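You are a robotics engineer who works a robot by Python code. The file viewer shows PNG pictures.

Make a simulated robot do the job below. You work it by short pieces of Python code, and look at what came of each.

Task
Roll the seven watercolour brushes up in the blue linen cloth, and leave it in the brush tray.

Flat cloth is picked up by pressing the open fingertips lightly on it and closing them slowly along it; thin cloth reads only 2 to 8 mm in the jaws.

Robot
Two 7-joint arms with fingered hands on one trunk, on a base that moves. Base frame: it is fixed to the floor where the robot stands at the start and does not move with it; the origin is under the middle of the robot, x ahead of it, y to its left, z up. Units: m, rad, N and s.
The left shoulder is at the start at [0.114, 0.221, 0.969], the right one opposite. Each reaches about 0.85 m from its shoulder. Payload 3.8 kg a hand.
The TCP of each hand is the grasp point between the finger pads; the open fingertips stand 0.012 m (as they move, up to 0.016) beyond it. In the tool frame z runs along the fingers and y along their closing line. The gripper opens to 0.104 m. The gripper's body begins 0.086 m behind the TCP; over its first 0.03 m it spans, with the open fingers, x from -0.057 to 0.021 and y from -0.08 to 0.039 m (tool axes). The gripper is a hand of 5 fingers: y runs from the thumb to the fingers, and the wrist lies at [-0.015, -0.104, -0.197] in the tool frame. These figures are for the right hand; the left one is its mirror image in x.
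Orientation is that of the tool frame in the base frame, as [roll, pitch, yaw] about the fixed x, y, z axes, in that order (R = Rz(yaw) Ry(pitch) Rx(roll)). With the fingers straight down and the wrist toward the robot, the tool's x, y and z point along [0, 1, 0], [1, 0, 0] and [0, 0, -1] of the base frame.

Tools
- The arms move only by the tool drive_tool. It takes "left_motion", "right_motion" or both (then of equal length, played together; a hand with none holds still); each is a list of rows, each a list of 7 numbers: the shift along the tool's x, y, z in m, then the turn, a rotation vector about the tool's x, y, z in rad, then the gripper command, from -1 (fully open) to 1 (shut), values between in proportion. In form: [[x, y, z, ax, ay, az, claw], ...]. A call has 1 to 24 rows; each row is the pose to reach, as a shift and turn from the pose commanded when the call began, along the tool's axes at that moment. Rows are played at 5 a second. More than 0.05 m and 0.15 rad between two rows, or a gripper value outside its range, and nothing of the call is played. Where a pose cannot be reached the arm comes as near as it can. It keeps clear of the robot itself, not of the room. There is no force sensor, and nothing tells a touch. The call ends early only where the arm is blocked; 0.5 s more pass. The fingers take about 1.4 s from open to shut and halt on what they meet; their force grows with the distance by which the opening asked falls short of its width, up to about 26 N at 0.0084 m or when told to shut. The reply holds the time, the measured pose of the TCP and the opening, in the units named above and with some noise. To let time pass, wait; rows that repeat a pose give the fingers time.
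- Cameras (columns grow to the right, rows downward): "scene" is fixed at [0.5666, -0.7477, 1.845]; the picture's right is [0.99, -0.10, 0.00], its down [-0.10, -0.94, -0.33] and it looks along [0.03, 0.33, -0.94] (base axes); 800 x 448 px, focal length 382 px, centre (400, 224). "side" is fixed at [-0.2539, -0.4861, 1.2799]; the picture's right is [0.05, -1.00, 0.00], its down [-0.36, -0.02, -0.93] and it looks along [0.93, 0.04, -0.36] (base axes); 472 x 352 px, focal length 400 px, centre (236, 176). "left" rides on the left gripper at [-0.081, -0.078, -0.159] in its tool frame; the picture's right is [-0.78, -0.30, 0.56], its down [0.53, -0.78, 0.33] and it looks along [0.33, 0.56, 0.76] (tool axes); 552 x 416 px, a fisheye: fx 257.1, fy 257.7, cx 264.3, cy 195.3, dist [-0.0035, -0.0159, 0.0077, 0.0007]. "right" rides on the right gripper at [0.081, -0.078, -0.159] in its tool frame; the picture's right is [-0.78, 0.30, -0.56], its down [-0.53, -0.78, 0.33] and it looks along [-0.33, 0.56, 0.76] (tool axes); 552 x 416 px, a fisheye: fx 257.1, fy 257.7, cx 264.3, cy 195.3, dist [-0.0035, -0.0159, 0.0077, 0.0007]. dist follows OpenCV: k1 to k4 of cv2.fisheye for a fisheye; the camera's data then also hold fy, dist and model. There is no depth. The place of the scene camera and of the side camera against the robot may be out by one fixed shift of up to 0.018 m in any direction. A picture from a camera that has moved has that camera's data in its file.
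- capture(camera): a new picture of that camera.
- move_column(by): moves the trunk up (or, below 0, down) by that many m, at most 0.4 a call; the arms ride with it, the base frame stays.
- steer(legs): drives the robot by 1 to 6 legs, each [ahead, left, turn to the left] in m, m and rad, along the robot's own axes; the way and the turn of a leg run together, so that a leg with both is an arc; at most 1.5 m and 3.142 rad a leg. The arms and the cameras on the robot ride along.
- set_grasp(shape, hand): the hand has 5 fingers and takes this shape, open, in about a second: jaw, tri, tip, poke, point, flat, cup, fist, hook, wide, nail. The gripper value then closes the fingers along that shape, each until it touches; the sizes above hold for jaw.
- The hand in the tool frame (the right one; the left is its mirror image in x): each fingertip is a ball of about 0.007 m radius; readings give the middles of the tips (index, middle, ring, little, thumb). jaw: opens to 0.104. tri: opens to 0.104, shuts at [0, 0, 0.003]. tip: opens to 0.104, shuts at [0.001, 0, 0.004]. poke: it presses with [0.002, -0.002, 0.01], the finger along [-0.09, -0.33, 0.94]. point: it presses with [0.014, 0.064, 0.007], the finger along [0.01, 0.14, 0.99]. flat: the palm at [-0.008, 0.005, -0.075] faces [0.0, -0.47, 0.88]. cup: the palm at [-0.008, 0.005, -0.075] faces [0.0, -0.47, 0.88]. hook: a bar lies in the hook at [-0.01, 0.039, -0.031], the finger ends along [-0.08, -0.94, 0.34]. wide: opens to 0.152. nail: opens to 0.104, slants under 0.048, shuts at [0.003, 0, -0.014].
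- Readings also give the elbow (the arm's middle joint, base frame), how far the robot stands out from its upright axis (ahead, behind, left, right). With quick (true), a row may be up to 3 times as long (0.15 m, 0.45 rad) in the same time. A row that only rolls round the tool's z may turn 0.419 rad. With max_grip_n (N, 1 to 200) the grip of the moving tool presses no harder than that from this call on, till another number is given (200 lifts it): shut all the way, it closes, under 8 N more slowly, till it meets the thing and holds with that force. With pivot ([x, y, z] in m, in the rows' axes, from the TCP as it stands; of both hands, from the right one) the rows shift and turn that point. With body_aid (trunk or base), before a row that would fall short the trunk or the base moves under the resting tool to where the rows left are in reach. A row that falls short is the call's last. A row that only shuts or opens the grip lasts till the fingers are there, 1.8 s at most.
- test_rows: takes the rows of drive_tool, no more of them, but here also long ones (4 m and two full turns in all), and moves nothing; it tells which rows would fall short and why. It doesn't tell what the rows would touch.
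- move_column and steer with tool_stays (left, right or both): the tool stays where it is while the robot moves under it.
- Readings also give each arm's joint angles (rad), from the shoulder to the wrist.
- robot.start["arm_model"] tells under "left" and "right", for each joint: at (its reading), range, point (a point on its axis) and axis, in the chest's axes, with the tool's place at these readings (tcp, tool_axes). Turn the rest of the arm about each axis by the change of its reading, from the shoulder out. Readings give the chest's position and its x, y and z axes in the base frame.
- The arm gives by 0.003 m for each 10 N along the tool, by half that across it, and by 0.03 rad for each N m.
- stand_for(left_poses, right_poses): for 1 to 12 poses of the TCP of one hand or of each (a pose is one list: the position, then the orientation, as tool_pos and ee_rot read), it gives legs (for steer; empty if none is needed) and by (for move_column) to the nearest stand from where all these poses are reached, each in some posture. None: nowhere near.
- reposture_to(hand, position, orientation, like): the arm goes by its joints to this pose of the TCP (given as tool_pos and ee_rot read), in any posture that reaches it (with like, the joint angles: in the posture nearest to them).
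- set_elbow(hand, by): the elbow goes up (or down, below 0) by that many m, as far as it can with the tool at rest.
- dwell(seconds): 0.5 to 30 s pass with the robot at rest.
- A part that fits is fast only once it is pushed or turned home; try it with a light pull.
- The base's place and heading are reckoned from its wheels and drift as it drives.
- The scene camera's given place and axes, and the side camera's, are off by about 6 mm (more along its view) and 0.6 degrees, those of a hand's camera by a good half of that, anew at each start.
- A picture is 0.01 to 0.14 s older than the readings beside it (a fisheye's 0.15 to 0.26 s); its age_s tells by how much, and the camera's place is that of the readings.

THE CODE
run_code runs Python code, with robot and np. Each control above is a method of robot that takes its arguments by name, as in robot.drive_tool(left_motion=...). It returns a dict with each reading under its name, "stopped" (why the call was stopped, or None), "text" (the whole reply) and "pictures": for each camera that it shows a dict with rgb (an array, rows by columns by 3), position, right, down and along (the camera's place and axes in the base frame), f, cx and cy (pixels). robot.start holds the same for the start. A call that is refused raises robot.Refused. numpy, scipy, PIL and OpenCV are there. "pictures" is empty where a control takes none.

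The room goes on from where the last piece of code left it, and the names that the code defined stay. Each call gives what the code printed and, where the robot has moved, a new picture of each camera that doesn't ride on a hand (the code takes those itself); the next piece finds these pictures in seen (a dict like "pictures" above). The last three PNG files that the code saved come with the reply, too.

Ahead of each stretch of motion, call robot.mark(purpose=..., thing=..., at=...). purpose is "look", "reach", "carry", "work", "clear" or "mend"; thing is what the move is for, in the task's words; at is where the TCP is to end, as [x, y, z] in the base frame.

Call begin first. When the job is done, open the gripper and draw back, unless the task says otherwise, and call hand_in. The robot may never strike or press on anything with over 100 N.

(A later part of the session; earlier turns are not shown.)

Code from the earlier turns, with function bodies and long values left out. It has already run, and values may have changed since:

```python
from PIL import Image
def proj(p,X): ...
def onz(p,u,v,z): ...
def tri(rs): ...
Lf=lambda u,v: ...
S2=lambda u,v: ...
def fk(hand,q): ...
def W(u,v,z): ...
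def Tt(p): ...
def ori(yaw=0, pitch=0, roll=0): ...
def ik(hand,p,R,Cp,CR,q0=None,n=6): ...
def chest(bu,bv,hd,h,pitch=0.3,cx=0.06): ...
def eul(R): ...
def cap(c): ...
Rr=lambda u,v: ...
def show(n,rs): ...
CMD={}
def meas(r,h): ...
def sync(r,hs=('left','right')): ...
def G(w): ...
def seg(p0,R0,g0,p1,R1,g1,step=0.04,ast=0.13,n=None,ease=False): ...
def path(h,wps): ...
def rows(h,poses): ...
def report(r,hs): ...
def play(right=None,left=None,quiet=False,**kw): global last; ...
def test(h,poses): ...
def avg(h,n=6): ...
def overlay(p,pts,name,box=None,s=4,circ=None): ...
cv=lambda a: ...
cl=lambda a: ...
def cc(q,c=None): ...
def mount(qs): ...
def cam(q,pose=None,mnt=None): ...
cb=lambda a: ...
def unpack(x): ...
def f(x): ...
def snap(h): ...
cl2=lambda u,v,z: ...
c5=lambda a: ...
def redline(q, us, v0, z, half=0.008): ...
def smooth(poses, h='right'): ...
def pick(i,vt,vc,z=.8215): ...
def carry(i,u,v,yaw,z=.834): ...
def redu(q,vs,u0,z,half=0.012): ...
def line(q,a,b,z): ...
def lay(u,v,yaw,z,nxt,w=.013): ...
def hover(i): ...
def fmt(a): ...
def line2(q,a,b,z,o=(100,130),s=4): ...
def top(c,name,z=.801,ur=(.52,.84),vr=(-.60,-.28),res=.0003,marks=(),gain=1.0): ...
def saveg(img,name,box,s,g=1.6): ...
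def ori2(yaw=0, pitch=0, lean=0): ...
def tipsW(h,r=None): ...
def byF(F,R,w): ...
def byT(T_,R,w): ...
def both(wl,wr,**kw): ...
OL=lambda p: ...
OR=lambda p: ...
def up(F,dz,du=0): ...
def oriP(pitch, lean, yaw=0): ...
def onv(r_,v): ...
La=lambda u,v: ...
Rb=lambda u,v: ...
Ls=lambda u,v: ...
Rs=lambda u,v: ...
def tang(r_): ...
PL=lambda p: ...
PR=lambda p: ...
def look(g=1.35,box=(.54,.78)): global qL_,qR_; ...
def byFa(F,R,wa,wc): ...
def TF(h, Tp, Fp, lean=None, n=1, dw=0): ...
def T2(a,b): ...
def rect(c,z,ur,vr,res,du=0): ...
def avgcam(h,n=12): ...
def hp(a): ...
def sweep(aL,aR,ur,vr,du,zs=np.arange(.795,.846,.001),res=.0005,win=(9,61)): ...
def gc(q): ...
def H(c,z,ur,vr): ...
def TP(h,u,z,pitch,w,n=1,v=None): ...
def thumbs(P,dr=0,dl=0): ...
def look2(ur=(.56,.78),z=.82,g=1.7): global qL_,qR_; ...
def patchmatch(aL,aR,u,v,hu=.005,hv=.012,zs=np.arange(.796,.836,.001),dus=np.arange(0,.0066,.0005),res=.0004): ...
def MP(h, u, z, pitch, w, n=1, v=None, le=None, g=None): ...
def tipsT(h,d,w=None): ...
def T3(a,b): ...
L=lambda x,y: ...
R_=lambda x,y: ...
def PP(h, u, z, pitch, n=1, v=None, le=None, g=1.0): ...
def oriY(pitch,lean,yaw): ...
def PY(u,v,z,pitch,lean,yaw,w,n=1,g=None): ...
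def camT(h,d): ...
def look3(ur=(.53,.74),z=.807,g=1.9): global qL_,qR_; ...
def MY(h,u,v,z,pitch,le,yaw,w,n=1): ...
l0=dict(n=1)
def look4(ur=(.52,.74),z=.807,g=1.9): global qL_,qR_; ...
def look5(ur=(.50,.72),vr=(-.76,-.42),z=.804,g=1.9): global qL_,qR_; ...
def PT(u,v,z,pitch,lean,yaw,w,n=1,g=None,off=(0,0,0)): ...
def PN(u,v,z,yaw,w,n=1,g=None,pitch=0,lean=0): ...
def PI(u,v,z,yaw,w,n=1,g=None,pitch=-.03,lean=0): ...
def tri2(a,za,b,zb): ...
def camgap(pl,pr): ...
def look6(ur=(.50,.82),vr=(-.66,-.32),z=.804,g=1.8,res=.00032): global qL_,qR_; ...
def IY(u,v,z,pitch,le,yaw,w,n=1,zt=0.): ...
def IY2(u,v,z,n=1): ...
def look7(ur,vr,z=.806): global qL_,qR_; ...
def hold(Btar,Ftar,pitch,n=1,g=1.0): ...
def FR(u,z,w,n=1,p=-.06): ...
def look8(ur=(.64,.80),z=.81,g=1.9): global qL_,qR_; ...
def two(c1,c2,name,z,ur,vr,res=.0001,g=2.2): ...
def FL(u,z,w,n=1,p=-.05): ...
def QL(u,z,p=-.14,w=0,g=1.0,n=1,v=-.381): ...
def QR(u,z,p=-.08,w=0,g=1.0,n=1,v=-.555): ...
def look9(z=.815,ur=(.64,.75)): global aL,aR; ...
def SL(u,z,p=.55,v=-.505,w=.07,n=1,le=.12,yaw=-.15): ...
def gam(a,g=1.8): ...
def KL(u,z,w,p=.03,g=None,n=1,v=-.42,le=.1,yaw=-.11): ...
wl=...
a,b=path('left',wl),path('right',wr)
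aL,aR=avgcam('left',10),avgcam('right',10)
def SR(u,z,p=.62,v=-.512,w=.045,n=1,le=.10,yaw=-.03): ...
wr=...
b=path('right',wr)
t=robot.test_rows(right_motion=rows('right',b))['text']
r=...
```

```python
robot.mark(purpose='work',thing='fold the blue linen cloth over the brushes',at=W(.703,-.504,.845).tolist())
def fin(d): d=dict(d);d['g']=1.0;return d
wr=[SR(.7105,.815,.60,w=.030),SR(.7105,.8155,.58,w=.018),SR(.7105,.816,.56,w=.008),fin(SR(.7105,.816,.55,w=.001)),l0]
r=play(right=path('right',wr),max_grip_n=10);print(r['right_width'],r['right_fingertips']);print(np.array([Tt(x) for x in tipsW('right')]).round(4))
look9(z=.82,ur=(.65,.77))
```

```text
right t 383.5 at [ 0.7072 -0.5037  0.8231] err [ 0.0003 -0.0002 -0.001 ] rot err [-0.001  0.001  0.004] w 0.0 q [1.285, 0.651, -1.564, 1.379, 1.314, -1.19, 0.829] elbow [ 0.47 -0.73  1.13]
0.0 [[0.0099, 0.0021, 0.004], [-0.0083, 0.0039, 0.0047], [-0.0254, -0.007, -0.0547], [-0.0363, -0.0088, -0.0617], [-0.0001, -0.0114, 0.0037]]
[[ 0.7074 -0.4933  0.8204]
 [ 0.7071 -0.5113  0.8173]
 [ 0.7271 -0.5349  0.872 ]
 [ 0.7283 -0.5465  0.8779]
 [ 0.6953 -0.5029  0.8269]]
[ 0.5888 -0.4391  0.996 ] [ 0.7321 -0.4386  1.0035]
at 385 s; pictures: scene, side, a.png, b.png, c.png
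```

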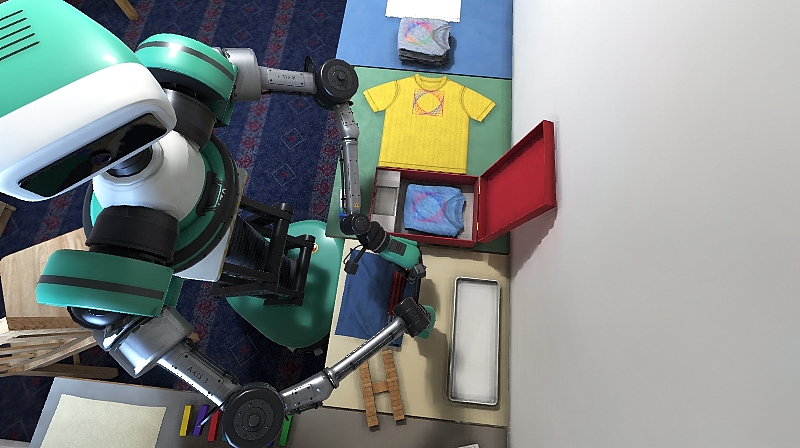

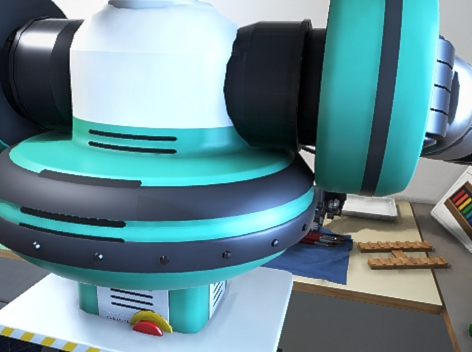

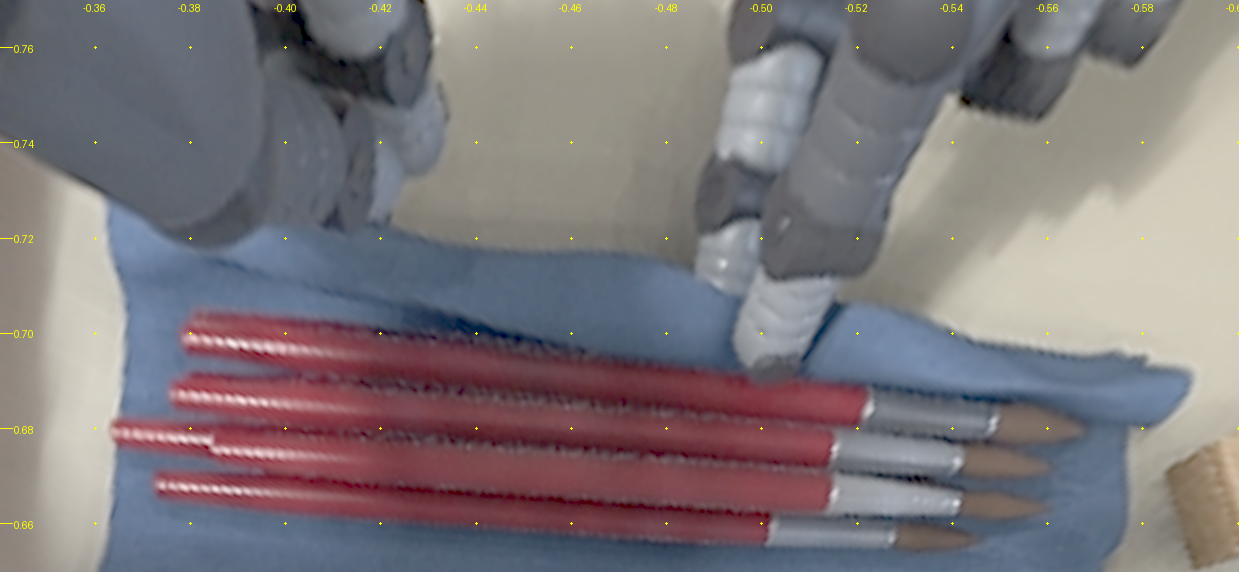

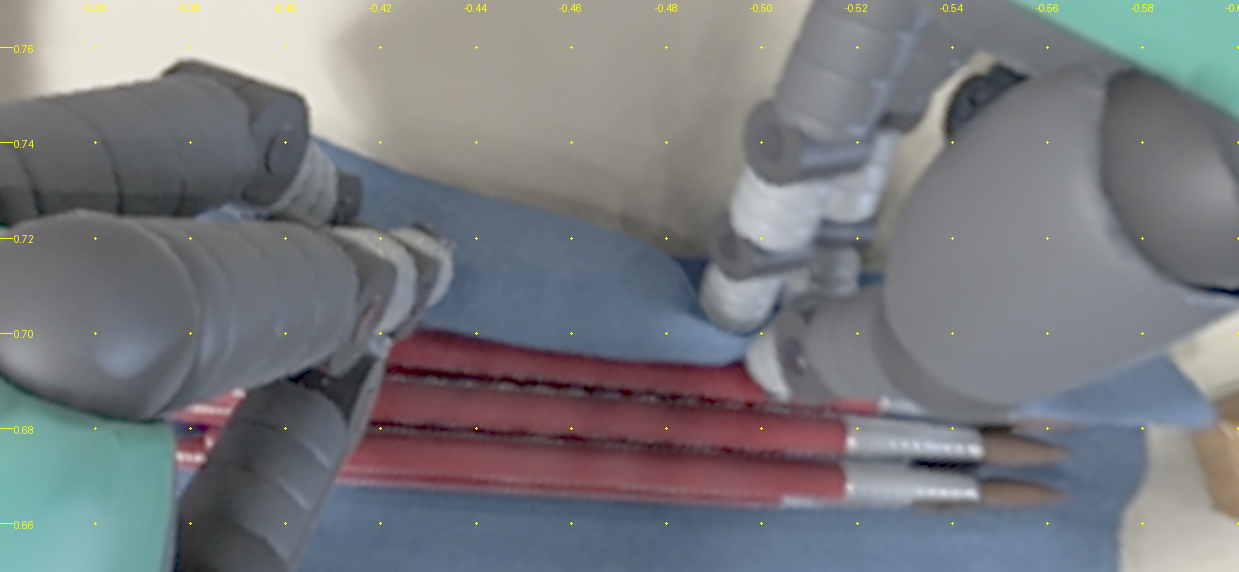

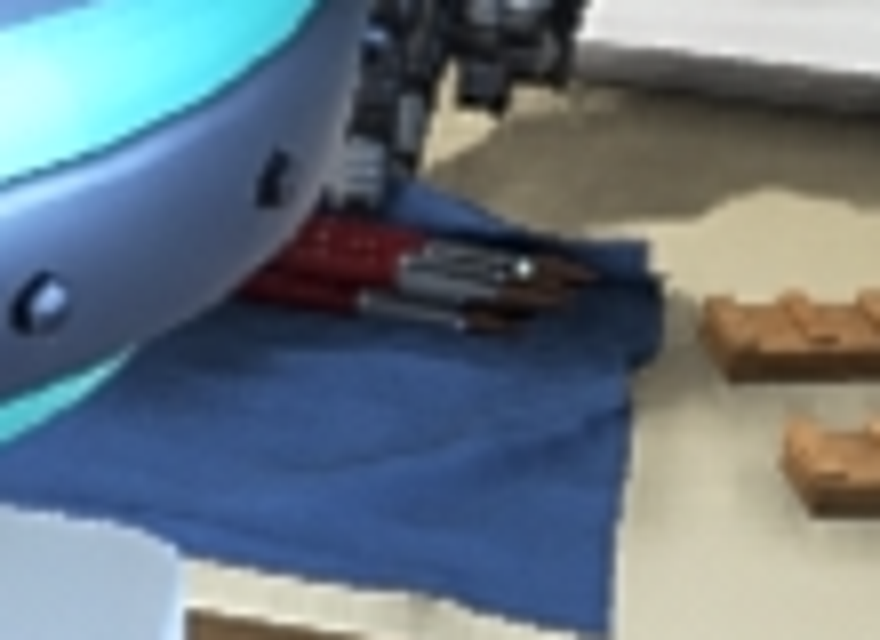

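```python
robot.mark(purpose='work',thing='fold the blue linen cloth over the brushes',at=W(.703,-.503,.86).tolist())
def HR(u,z,p,v=-.503,le=.10,yaw=-.03,w=0,g=1.0,n=1): return PY(u,v,z,p,le,yaw,w,n,g)
print(Tt(CMD['right'][0]+CMD['right'][1]@np.array([0,0,.0035])))
wr=[HR(.7065,.826,.54),HR(.709,.833,.51,le=.11),HR(.710,.841,.47,le=.13),HR(.709,.849,.43,le=.15),HR(.707,.856,.39,le=.17),HR(.705,.860,.36,le=.18),l0]
wl=[KL(.716,.856,.01,-.28,v=-.415,le=.28),KL(.716,.868,.025,-.28,v=-.405,le=.28),KL(.716,.878,.04,-.28,v=-.398,le=.28),KL(.716,.884,.05,-.28,v=-.395,le=.28),l0,l0,l0]
a,b=path('left',wl),path('right',wr);print(camgap(a,b))
t=robot.test_rows(left_motion=rows('left',a),right_motion=rows('right',b))['text'];print(t[:100])
if t.startswith('every') and min(camgap(a,b))>.056:
    r=both(wl,wr,max_grip_n=10)
look9(z=.83,ur=(.64,.77))
```

```text
[ 0.7051 -0.5031  0.8211]
[0.14, 0.138, 0.134, 0.127, 0.12, 0.114, 0.114]
every row is in reach
left fingertips at the last pose, as now bent (base frame): [[0.619, -0.542, 0
right t 387.2 at [ 0.7049 -0.505   0.863 ] err [-0.0013 -0.0013 -0.0002] rot err [0.004 0.004 0.   ] w 0.0 q [1.292, 0.834, -1.524, 1.663, 1.182, -1.084, 0.988] elbow [ 0.44 -0.77  1.15]
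left t 387.2 at [ 0.7154 -0.3921  0.8866] err [ 0.0002  0.0018 -0.0006] rot err [-0.004  0.001 -0.002] w 0.0486 q [1.295, 0.564, -1.749, 1.871, 0.168, -0.988, 1.798] elbow [ 0.49 -0.    1.13]
left tips [[0.7451, -0.4067, 0.8945], [0.7481, -0.3899, 0.8899], [0.6835, -0.3919, 0.8759]] [[-0.0086, 0.0319, 0.0042], [0.0091, 0.0318, 0.004], [-0.0008, -0.0336, 0.0024]]
right tips [[0.7058, -0.4953, 0.8605], [0.7051, -0.51, 0.857], [0.6948, -0.5032, 0.8633]] [[0.0077, 0.0004, 0.0042], [-0.0074, 0.0014, 0.0049], [-0.0006, -0.0107, 0.0039]]
[ 0.5888 -0.4141  1.034 ] [ 0.6984 -0.4512  1.0483]
at 388 s; pictures: scene, side, a.png, b.png, c.png
```

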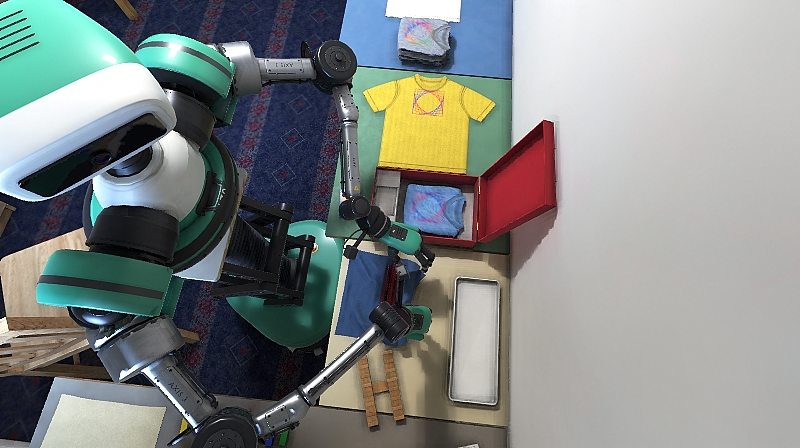

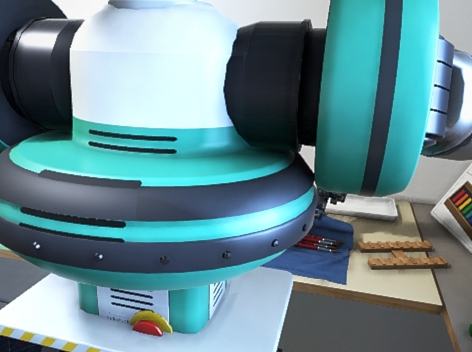

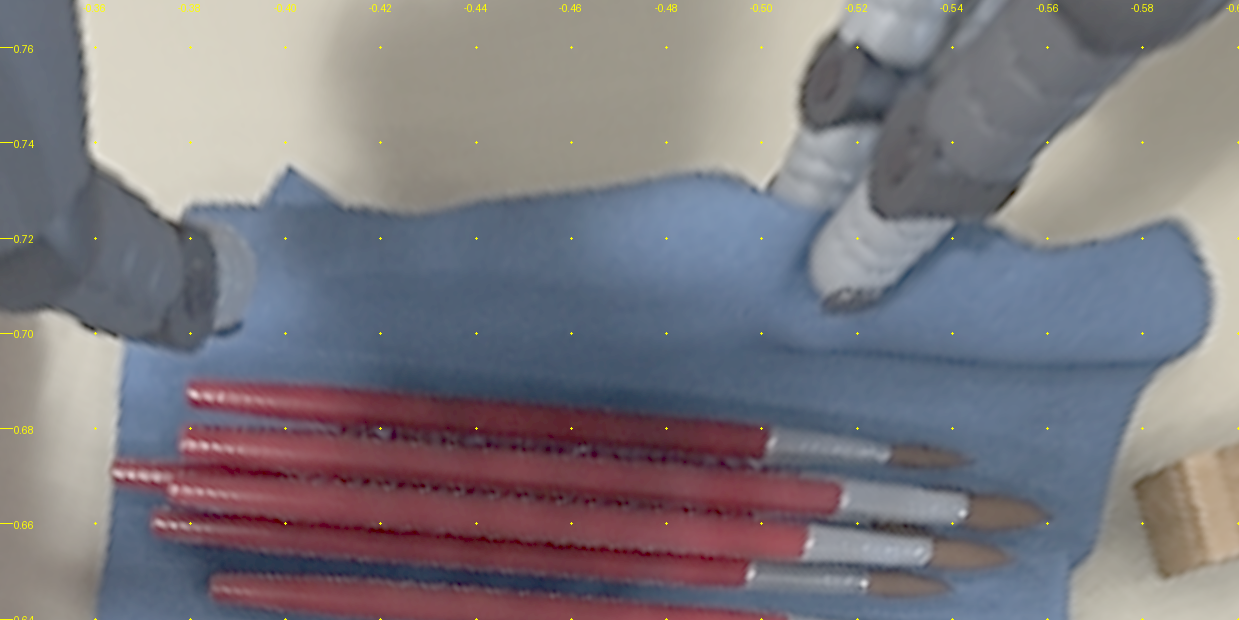

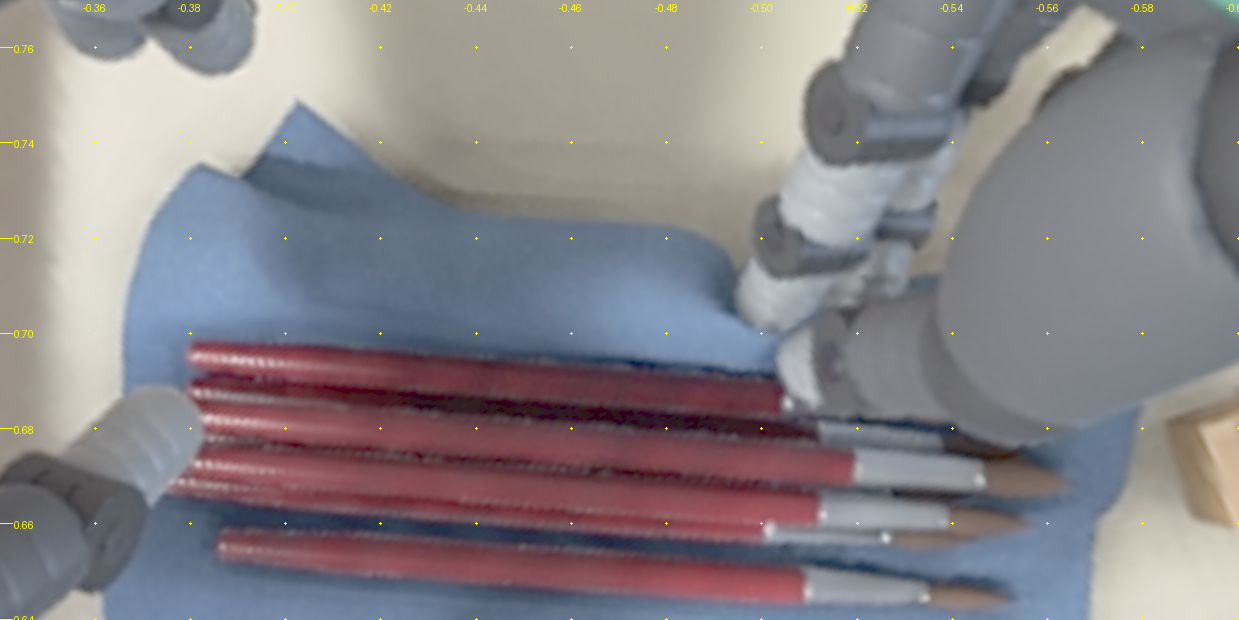

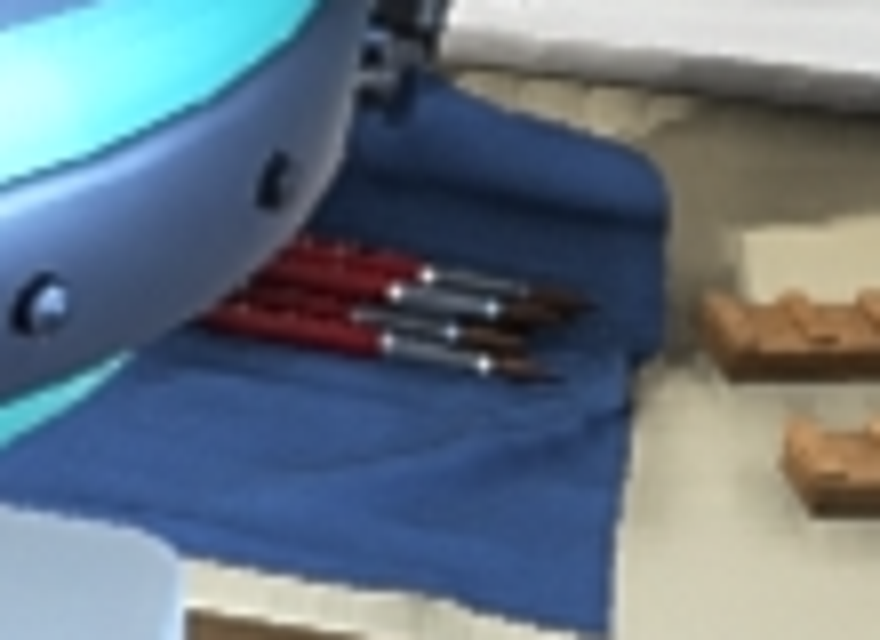

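```python
aL,aR=avgcam('left',10),avgcam('right',10)
top(aL,'a.png',z=.81,ur=(.635,.725),vr=(-.60,-.35),res=.00019,gain=2.8)
top(aR,'b.png',z=.81,ur=(.635,.725),vr=(-.60,-.35),res=.00019,gain=2.8)
qL_=snap('left');qR_=snap('right')
for nm,a_,b_ in (('front',(.6775,-.501),(.6865,-.504)),('big',(.6655,-.517),(.672,-.5195)),('top2',(.656,-.5095),(.663,-.5125)),('low',(.649,-.497),(.658,-.501))):
    print(nm,tri2(a_,.83,b_,.83))
```

```text
front (array([ 0.6854, -0.5087,  0.8118]), array([ 0.6855, -0.5084,  0.8118]))
big (array([ 0.6704, -0.5236,  0.8169]), array([ 0.6704, -0.5236,  0.8169]))
top2 (array([ 0.6608, -0.5163,  0.8155]), array([ 0.6607, -0.5165,  0.8156]))
low (array([ 0.6547, -0.5048,  0.8108]), array([ 0.6545, -0.5054,  0.8109]))
at 388 s; pictures: a.png, b.png
```

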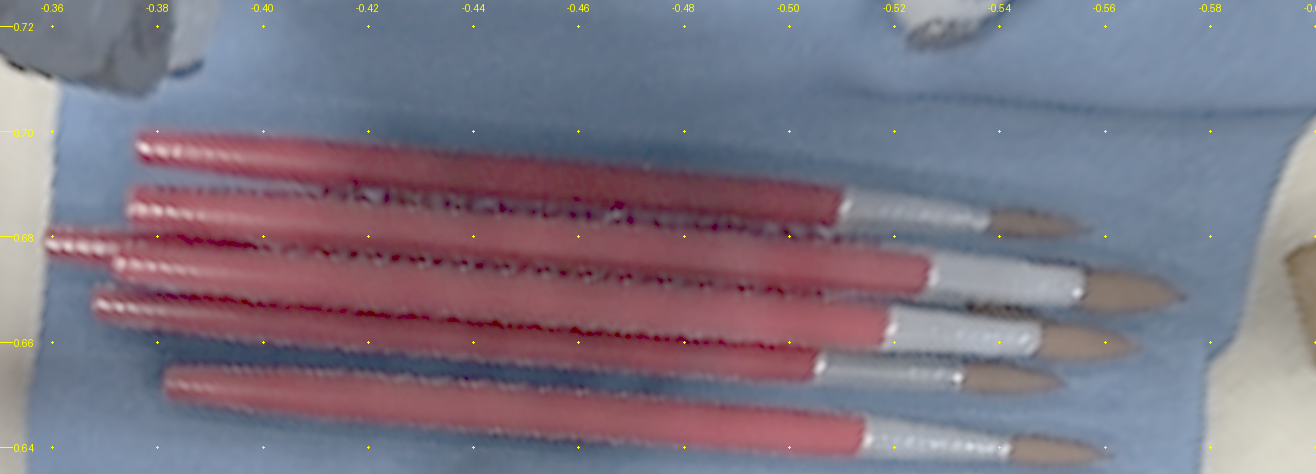

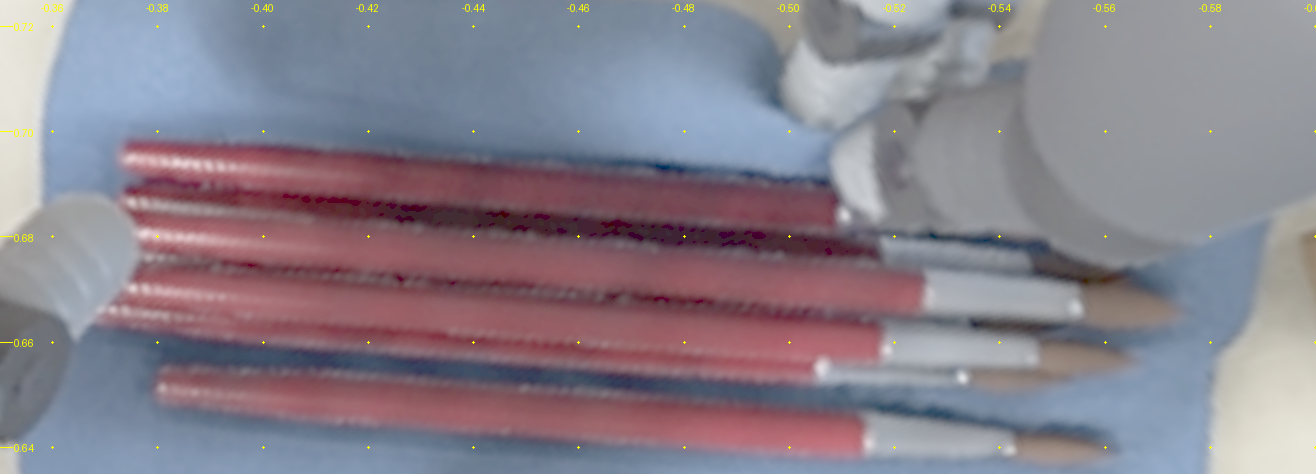

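```python
robot.mark(purpose='work',thing='fold the blue linen cloth over the brushes',at=W(.672,-.503,.85).tolist())
wr=[HR(.701,.859,.28,le=.22),HR(.696,.858,.19,le=.26),HR(.690,.857,.09,le=.29),HR(.684,.855,-.01,le=.30),HR(.678,.852,-.11,le=.30),HR(.673,.849,-.19,le=.29),HR(.671,.847,-.24,le=.28),l0,l0]
wl=[KL(.718,.886,.05,-.18,v=-.388,le=.30),KL(.720,.886,.05,-.07,v=-.384,le=.32),KL(.722,.886,.05,.04,v=-.382,le=.33),KL(.724,.885,.05,.15,v=-.382,le=.33),KL(.726,.882,.05,.26,v=-.386,le=.30),KL(.728,.876,.05,.36,v=-.395,le=.25),KL(.729,.870,.05,.44,v=-.408,le=.2),KL(.730,.866,.05,.48,v=-.418,le=.16),l0]
a,b=path('left',wl),path('right',wr);print(camgap(a,b))
t=robot.test_rows(left_motion=rows('left',a),right_motion=rows('right',b))['text'];print(t[:300])
print(tipsT('left',wl[-2]))
if t.startswith('every') and min(camgap(a,b))>.056:
    r=both(wl,wr,max_grip_n=10)
    look9(z=.83,ur=(.63,.77))
```

```text
[0.088, 0.072, 0.079, 0.106, 0.137, 0.165, 0.184, 0.189, 0.189]
every row is in reach
left fingertips at the last pose, as now bent (base frame): [[0.653, -0.575, 0.852], [0.657, -0.558, 0.85], [0.656, -0.531, 0.917], [0.662, -0.521, 0.922], [0.601, -0.549, 0.882]]
right fingertips at the last pose, as now bent (base frame): [[0.555, -0.623, 0.849], [0.553, -0.6
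[[0.7577, -0.4299, 0.852], [0.7583, -0.4125, 0.8495], [0.702, -0.4148, 0.8812]]
right t 389.7 at [ 0.6703 -0.5033  0.8496] err [ 0.0002  0.0007 -0.0007] rot err [ 0.003  0.001 -0.001] w 0.0 q [0.935, 1.115, -1.503, 2.103, 0.038, -0.771, 1.695] elbow [ 0.35 -0.82  1.12]
left t 389.7 at [ 0.7295 -0.4173  0.8694] err [-0.0021  0.0004  0.0003] rot err [0.003 0.003 0.001] w 0.0488 q [1.449, 0.148, -1.691, 1.093, 1.415, -1.15, 0.979] elbow [ 0.53 -0.12  1.16]
left tips [[0.7575, -0.4297, 0.8519], [0.7581, -0.4121, 0.8496], [0.7009, -0.4154, 0.8826]] [[-0.0086, 0.0319, 0.0042], [0.0091, 0.0318, 0.004], [-0.0008, -0.0336, 0.0024]]
right tips [[0.6713, -0.4954, 0.8485], [0.673, -0.5098, 0.844], [0.6607, -0.5032, 0.8439]] [[0.0077, 0.0004, 0.0042], [-0.0074, 0.0014, 0.0049], [-0.0006, -0.0107, 0.0039]]
[ 0.7349 -0.4729  1.0558] [ 0.558  -0.4655  1.0019]
at 392 s; pictures: scene, side, a.png, b.png, c.png
```

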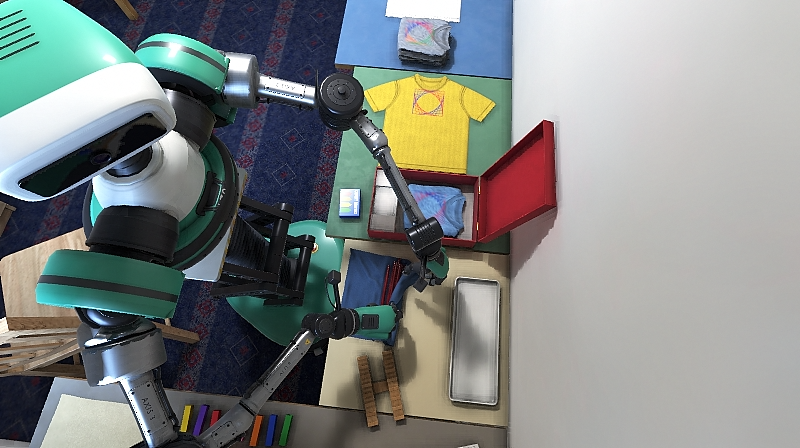

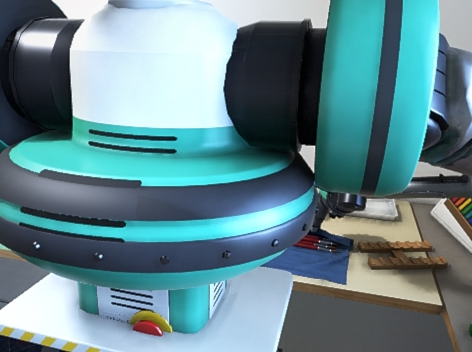

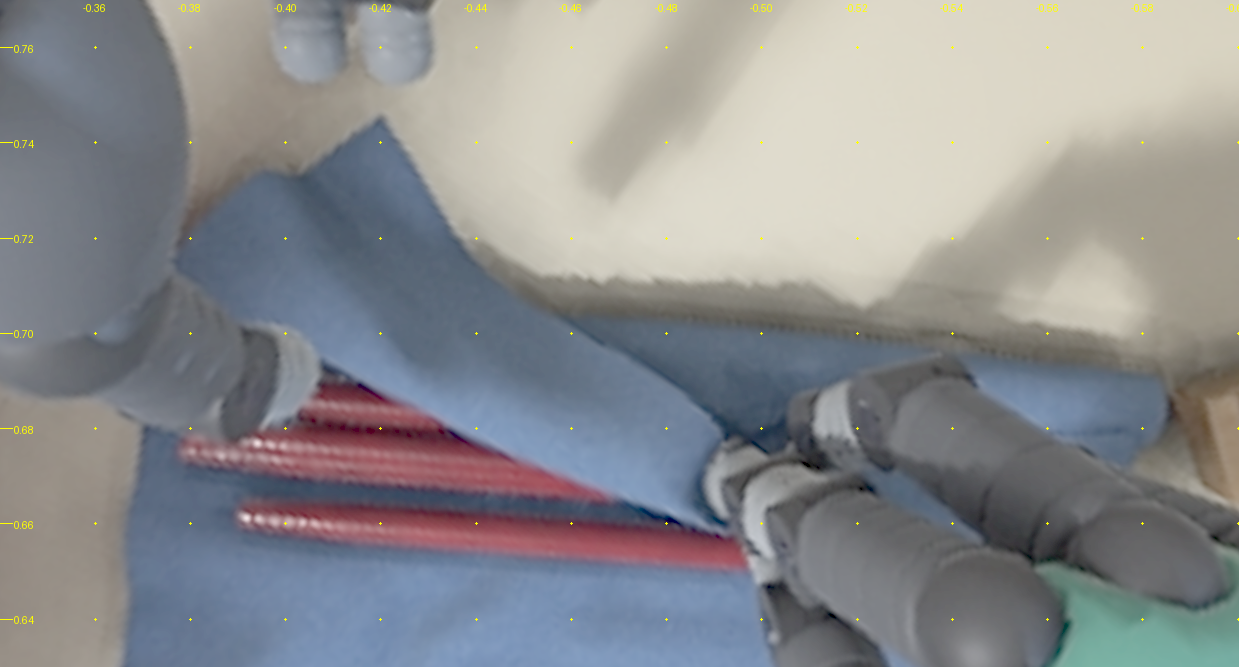

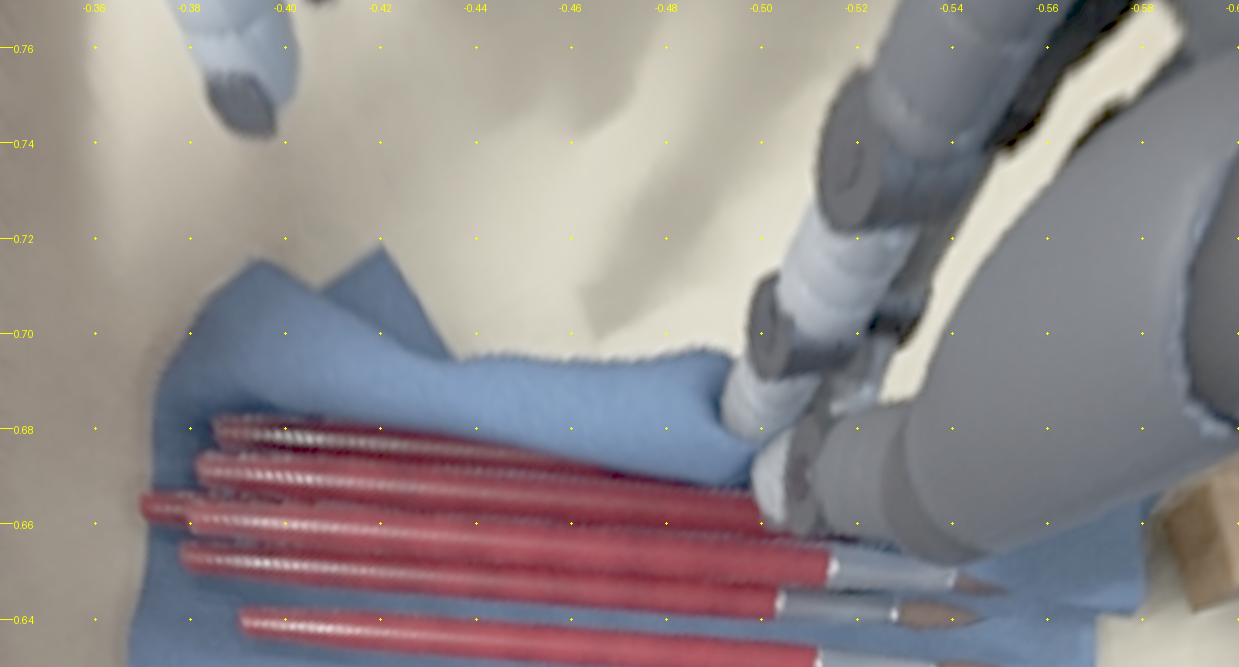

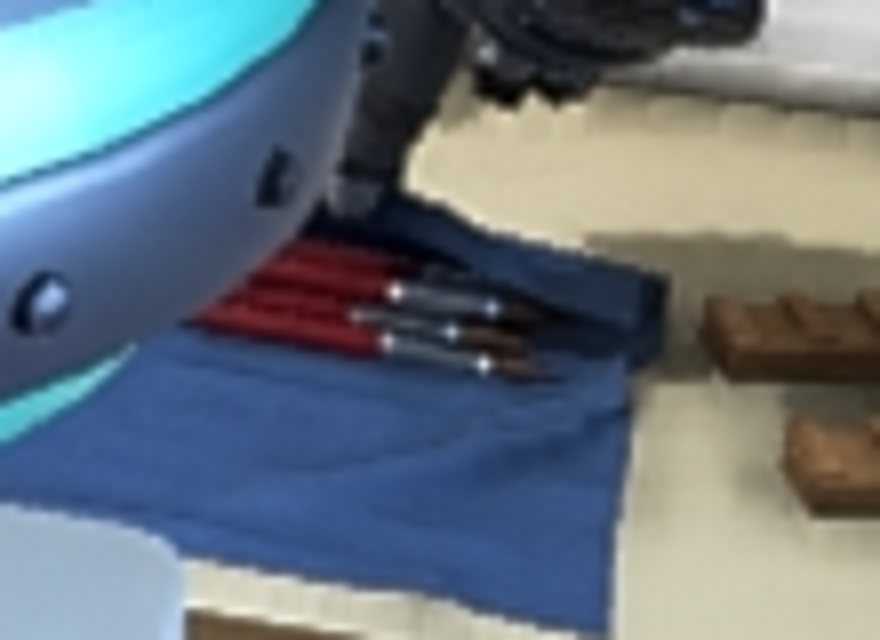

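```python
robot.mark(purpose='reach',thing='far hem of the blue linen cloth',at=W(.75,-.445,.84).tolist())
def SL(u,z,p=.55,v=-.437,w=.045,n=1,le=.12,yaw=-.12): return MY('left',u,v,z,p,le,yaw,w,n)
wr=[HR(.680,.852,-.20,le=.27),HR(.692,.855,-.15,le=.26),HR(.704,.854,-.10,le=.25),HR(.714,.850,-.05,le=.25),HR(.720,.847,-.02,le=.25),l0]
wl=[SL(.768,.843,.50,-.416,.05,le=.15),SL(.776,.833,.52,-.422,.05,le=.14),SL(.780,.823,.54,-.429,.048),SL(.780,.816,.55,-.434),SL(.778,.813),l0]
a,b=path('left',wl),path('right',wr);print(camgap(a,b))
t=robot.test_rows(left_motion=rows('left',a),right_motion=rows('right',b))['text'];print(t[:300])
if t.startswith('every') and min(camgap(a,b))>.056:
    r=both(wl,wr,max_grip_n=10)
    look9(z=.83,ur=(.63,.79))
```

```text
[0.183, 0.172, 0.161, 0.148, 0.136, 0.136]
every row is in reach
left fingertips at the last pose, as now bent (base frame): [[0.669, -0.604, 0.814], [0.674, -0.587, 0.812], [0.677, -0.564, 0.881], [0.683, -0.554, 0.886], [0.619, -0.578, 0.848]]
right fingertips at the last pose, as now bent (base frame): [[0.603, -0.633, 0.849], [0.6, -0.64
right t 393.4 at [ 0.7206 -0.5029  0.8496] err [ 0.0007  0.0009 -0.0008] rot err [ 0.003  0.004 -0.   ] w 0.0 q [1.138, 0.963, -1.52, 1.861, 0.618, -0.796, 1.328] elbow [ 0.4  -0.8   1.13]
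left t 393.4 at [ 0.7534 -0.4423  0.8337] err [-0.0013  0.0002  0.001 ] rot err [-0.002 -0.002  0.002] w 0.0451 q [1.354, -0.199, -1.644, 0.466, 1.484, -1.175, 0.651] elbow [ 0.51 -0.22  1.14]
left tips [[0.777, -0.4552, 0.8138], [0.7791, -0.4364, 0.8131], [0.7276, -0.4398, 0.8459]] [[-0.0094, 0.0301, 0.0049], [0.0094, 0.0303, 0.0033], [-0.0002, -0.0301, 0.003]]
right tips [[0.7206, -0.4954, 0.8482], [0.7213, -0.5099, 0.8438], [0.7093, -0.5032, 0.8463]] [[0.0077, 0.0004, 0.0042], [-0.0074, 0.0014, 0.0049], [-0.0006, -0.0107, 0.0039]]
[ 0.7682 -0.506   1.0163] [ 0.6437 -0.4613  1.022 ]
at 394 s; pictures: scene, side, a.png, b.png, c.png
```

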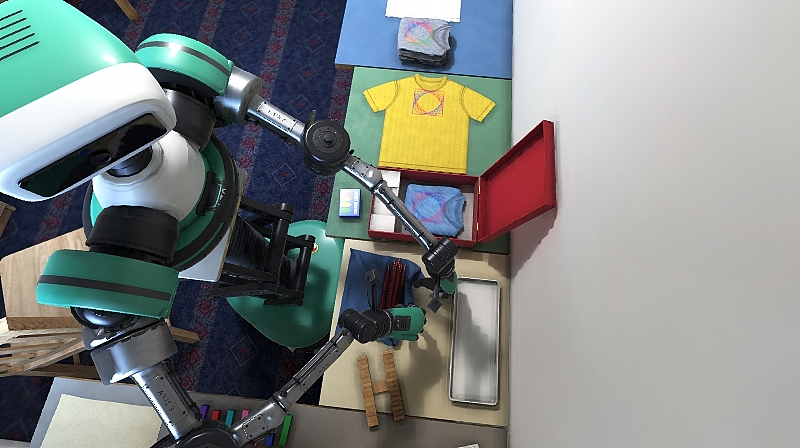

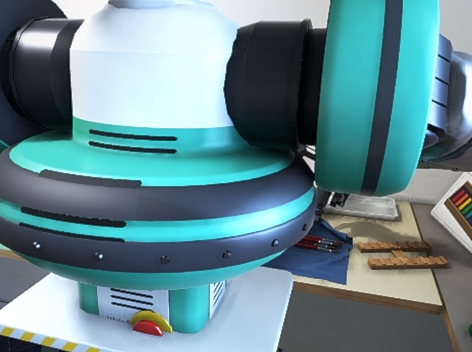

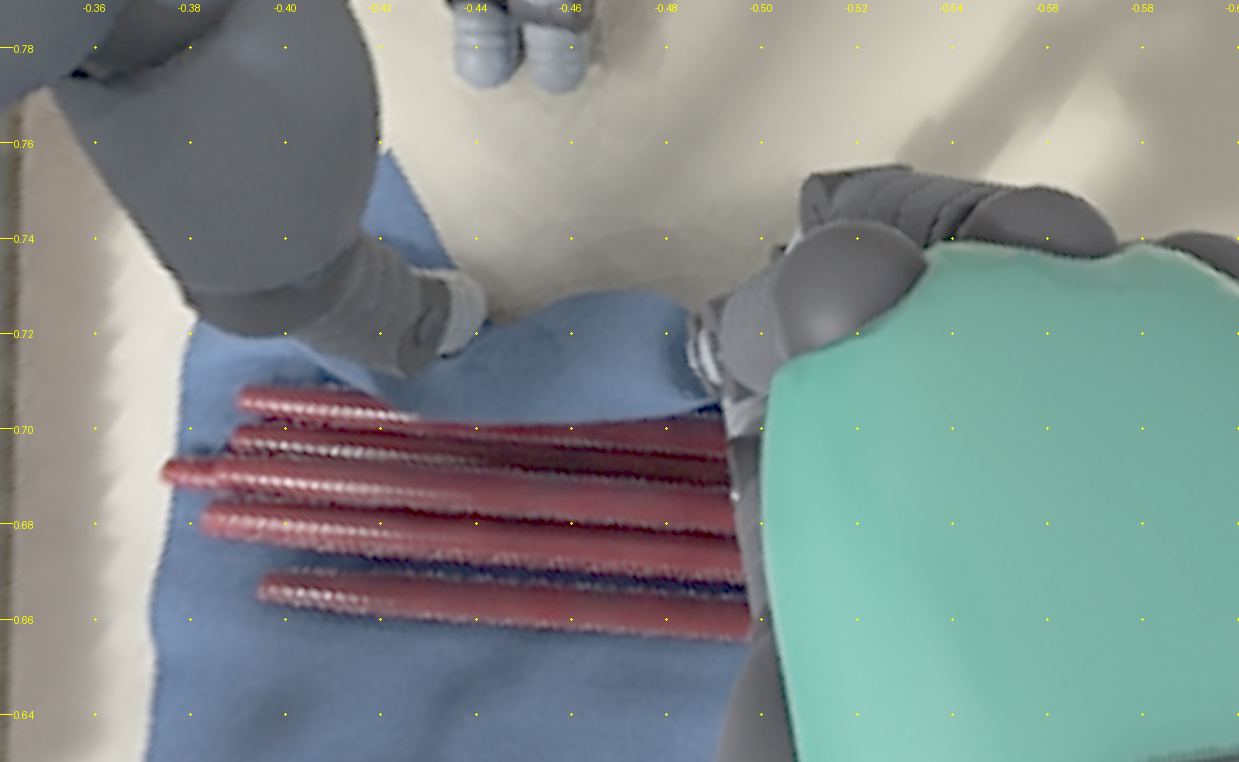

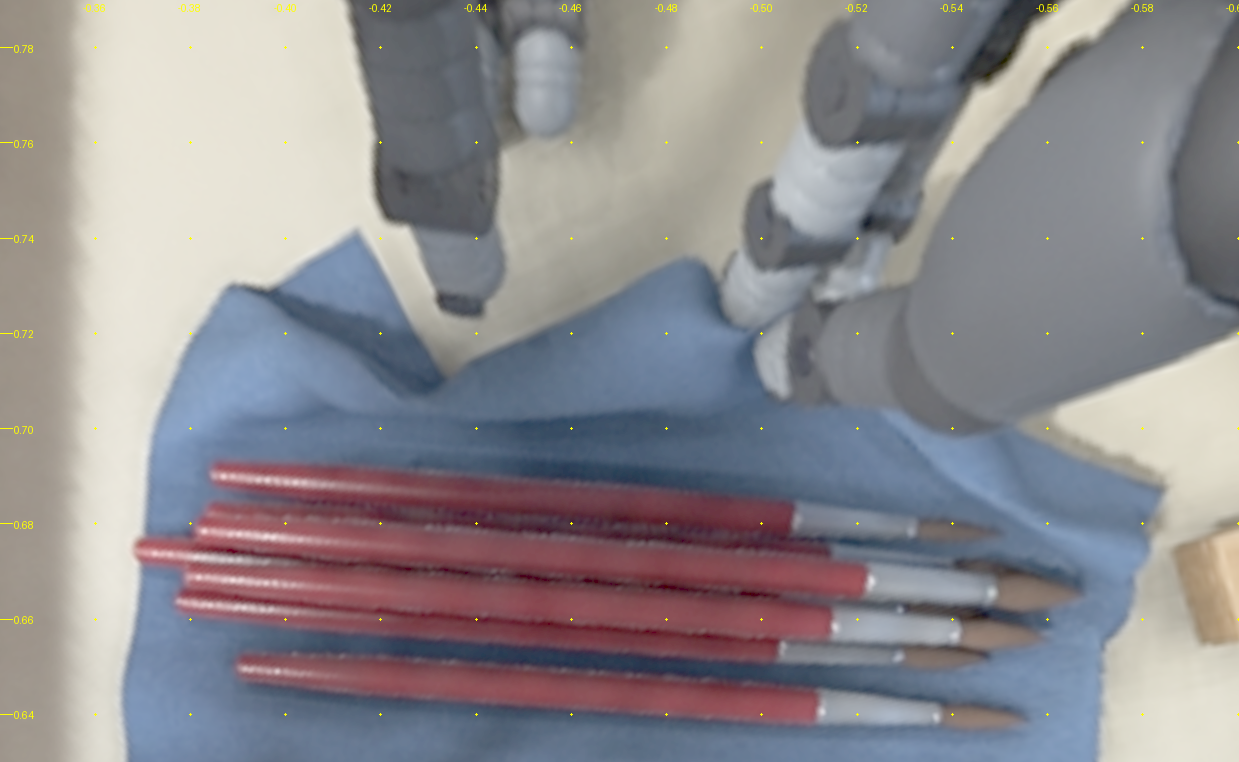

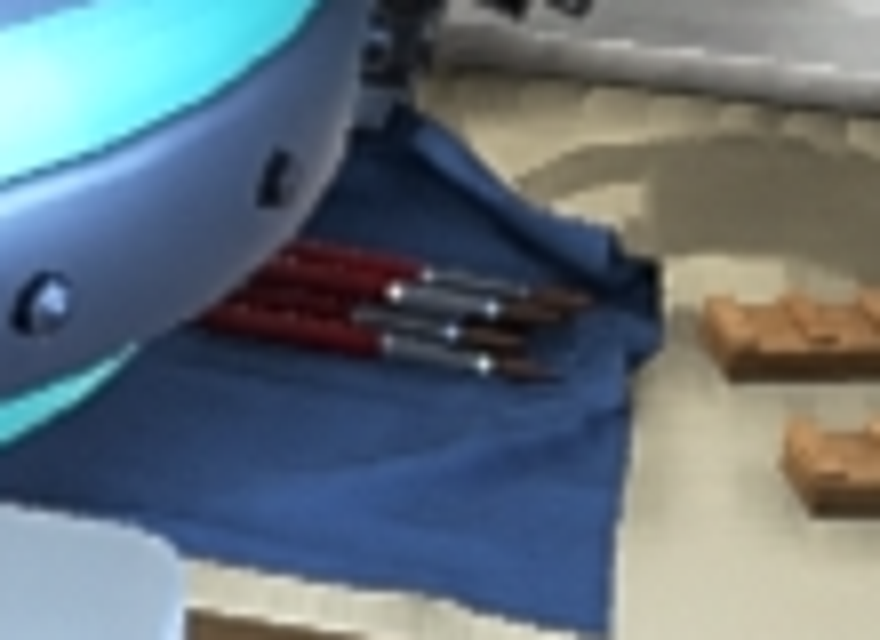

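```python
def SL(u,z,p=.58,v=-.450,w=.045,n=1,le=.2,yaw=-.12): return MY('left',u,v,z,p,le,yaw,w,n)
wl=[SL(.762,.8105,.56,-.445,le=.15),SL(.745,.8095,.57,-.451,le=.18),SL(.729,.8095,v=-.452),SL(.717,.8095,v=-.451),SL(.713,.811,v=-.449),SL(.714,.817,v=-.445,w=.04),SL(.716,.822,v=-.439,w=.035),l0]
wr=[HR(.720,.847,-.07,le=.26),HR(.720,.847,-.12,le=.27),HR(.720,.847,-.16,le=.28),l0,l0,l0,l0,l0]
a,b=path('left',wl),path('right',wr);print(camgap(a,b))
t=robot.test_rows(left_motion=rows('left',a),right_motion=rows('right',b))['text'];print(t[:300])
print(tipsT('left',wl[4]))
if t.startswith('every') and min(camgap(a,b))>.056:
    r=both(wl,wr,max_grip_n=10)
    look9(z=.83,ur=(.63,.79))
```

```text
[0.133, 0.128, 0.121, 0.11, 0.106, 0.108, 0.11, 0.11]
every row is in reach
left fingertips at the last pose, as now bent (base frame): [[0.611, -0.594, 0.822], [0.615, -0.577, 0.819], [0.623, -0.551, 0.885], [0.628, -0.54, 0.89], [0.566, -0.57, 0.854]]
right fingertips at the last pose, as now bent (base frame): [[0.603, -0.633, 0.849], [0.6, -0.648, 
[[0.7128, -0.4664, 0.8139], [0.713, -0.449, 0.811], [0.6645, -0.4516, 0.8456]]
right t 395.6 at [ 0.719 -0.506  0.849] err [-0.0005 -0.0021 -0.0013] rot err [ 0.006 -0.001  0.   ] w 0.0 q [1.07, 1.012, -1.52, 1.922, 0.34, -0.726, 1.51] elbow [ 0.38 -0.8   1.12]
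left t 395.6 at [ 0.6965 -0.4444  0.8401] err [-0.0013  0.0003 -0.0001] rot err [-0.001  0.002 -0.004] w 0.0366 q [1.36, 0.086, -1.651, 1.04, 1.419, -1.175, 0.997] elbow [ 0.52 -0.14  1.14]
left tips [[0.7161, -0.4561, 0.8244], [0.7175, -0.4395, 0.8213], [0.6756, -0.4429, 0.8515]] [[-0.0085, 0.025, 0.0043], [0.0084, 0.0262, 0.0038], [-0.0003, -0.0248, 0.0028]]
right tips [[0.7204, -0.4954, 0.8485], [0.7217, -0.5098, 0.8439], [0.7095, -0.5032, 0.8448]] [[0.0077, 0.0004, 0.0042], [-0.0074, 0.0014, 0.0049], [-0.0006, -0.0107, 0.0039]]
[ 0.7208 -0.4956  1.0267] [ 0.6197 -0.4659  1.0105]
at 396 s; pictures: scene, side, a.png, b.png, c.png
```

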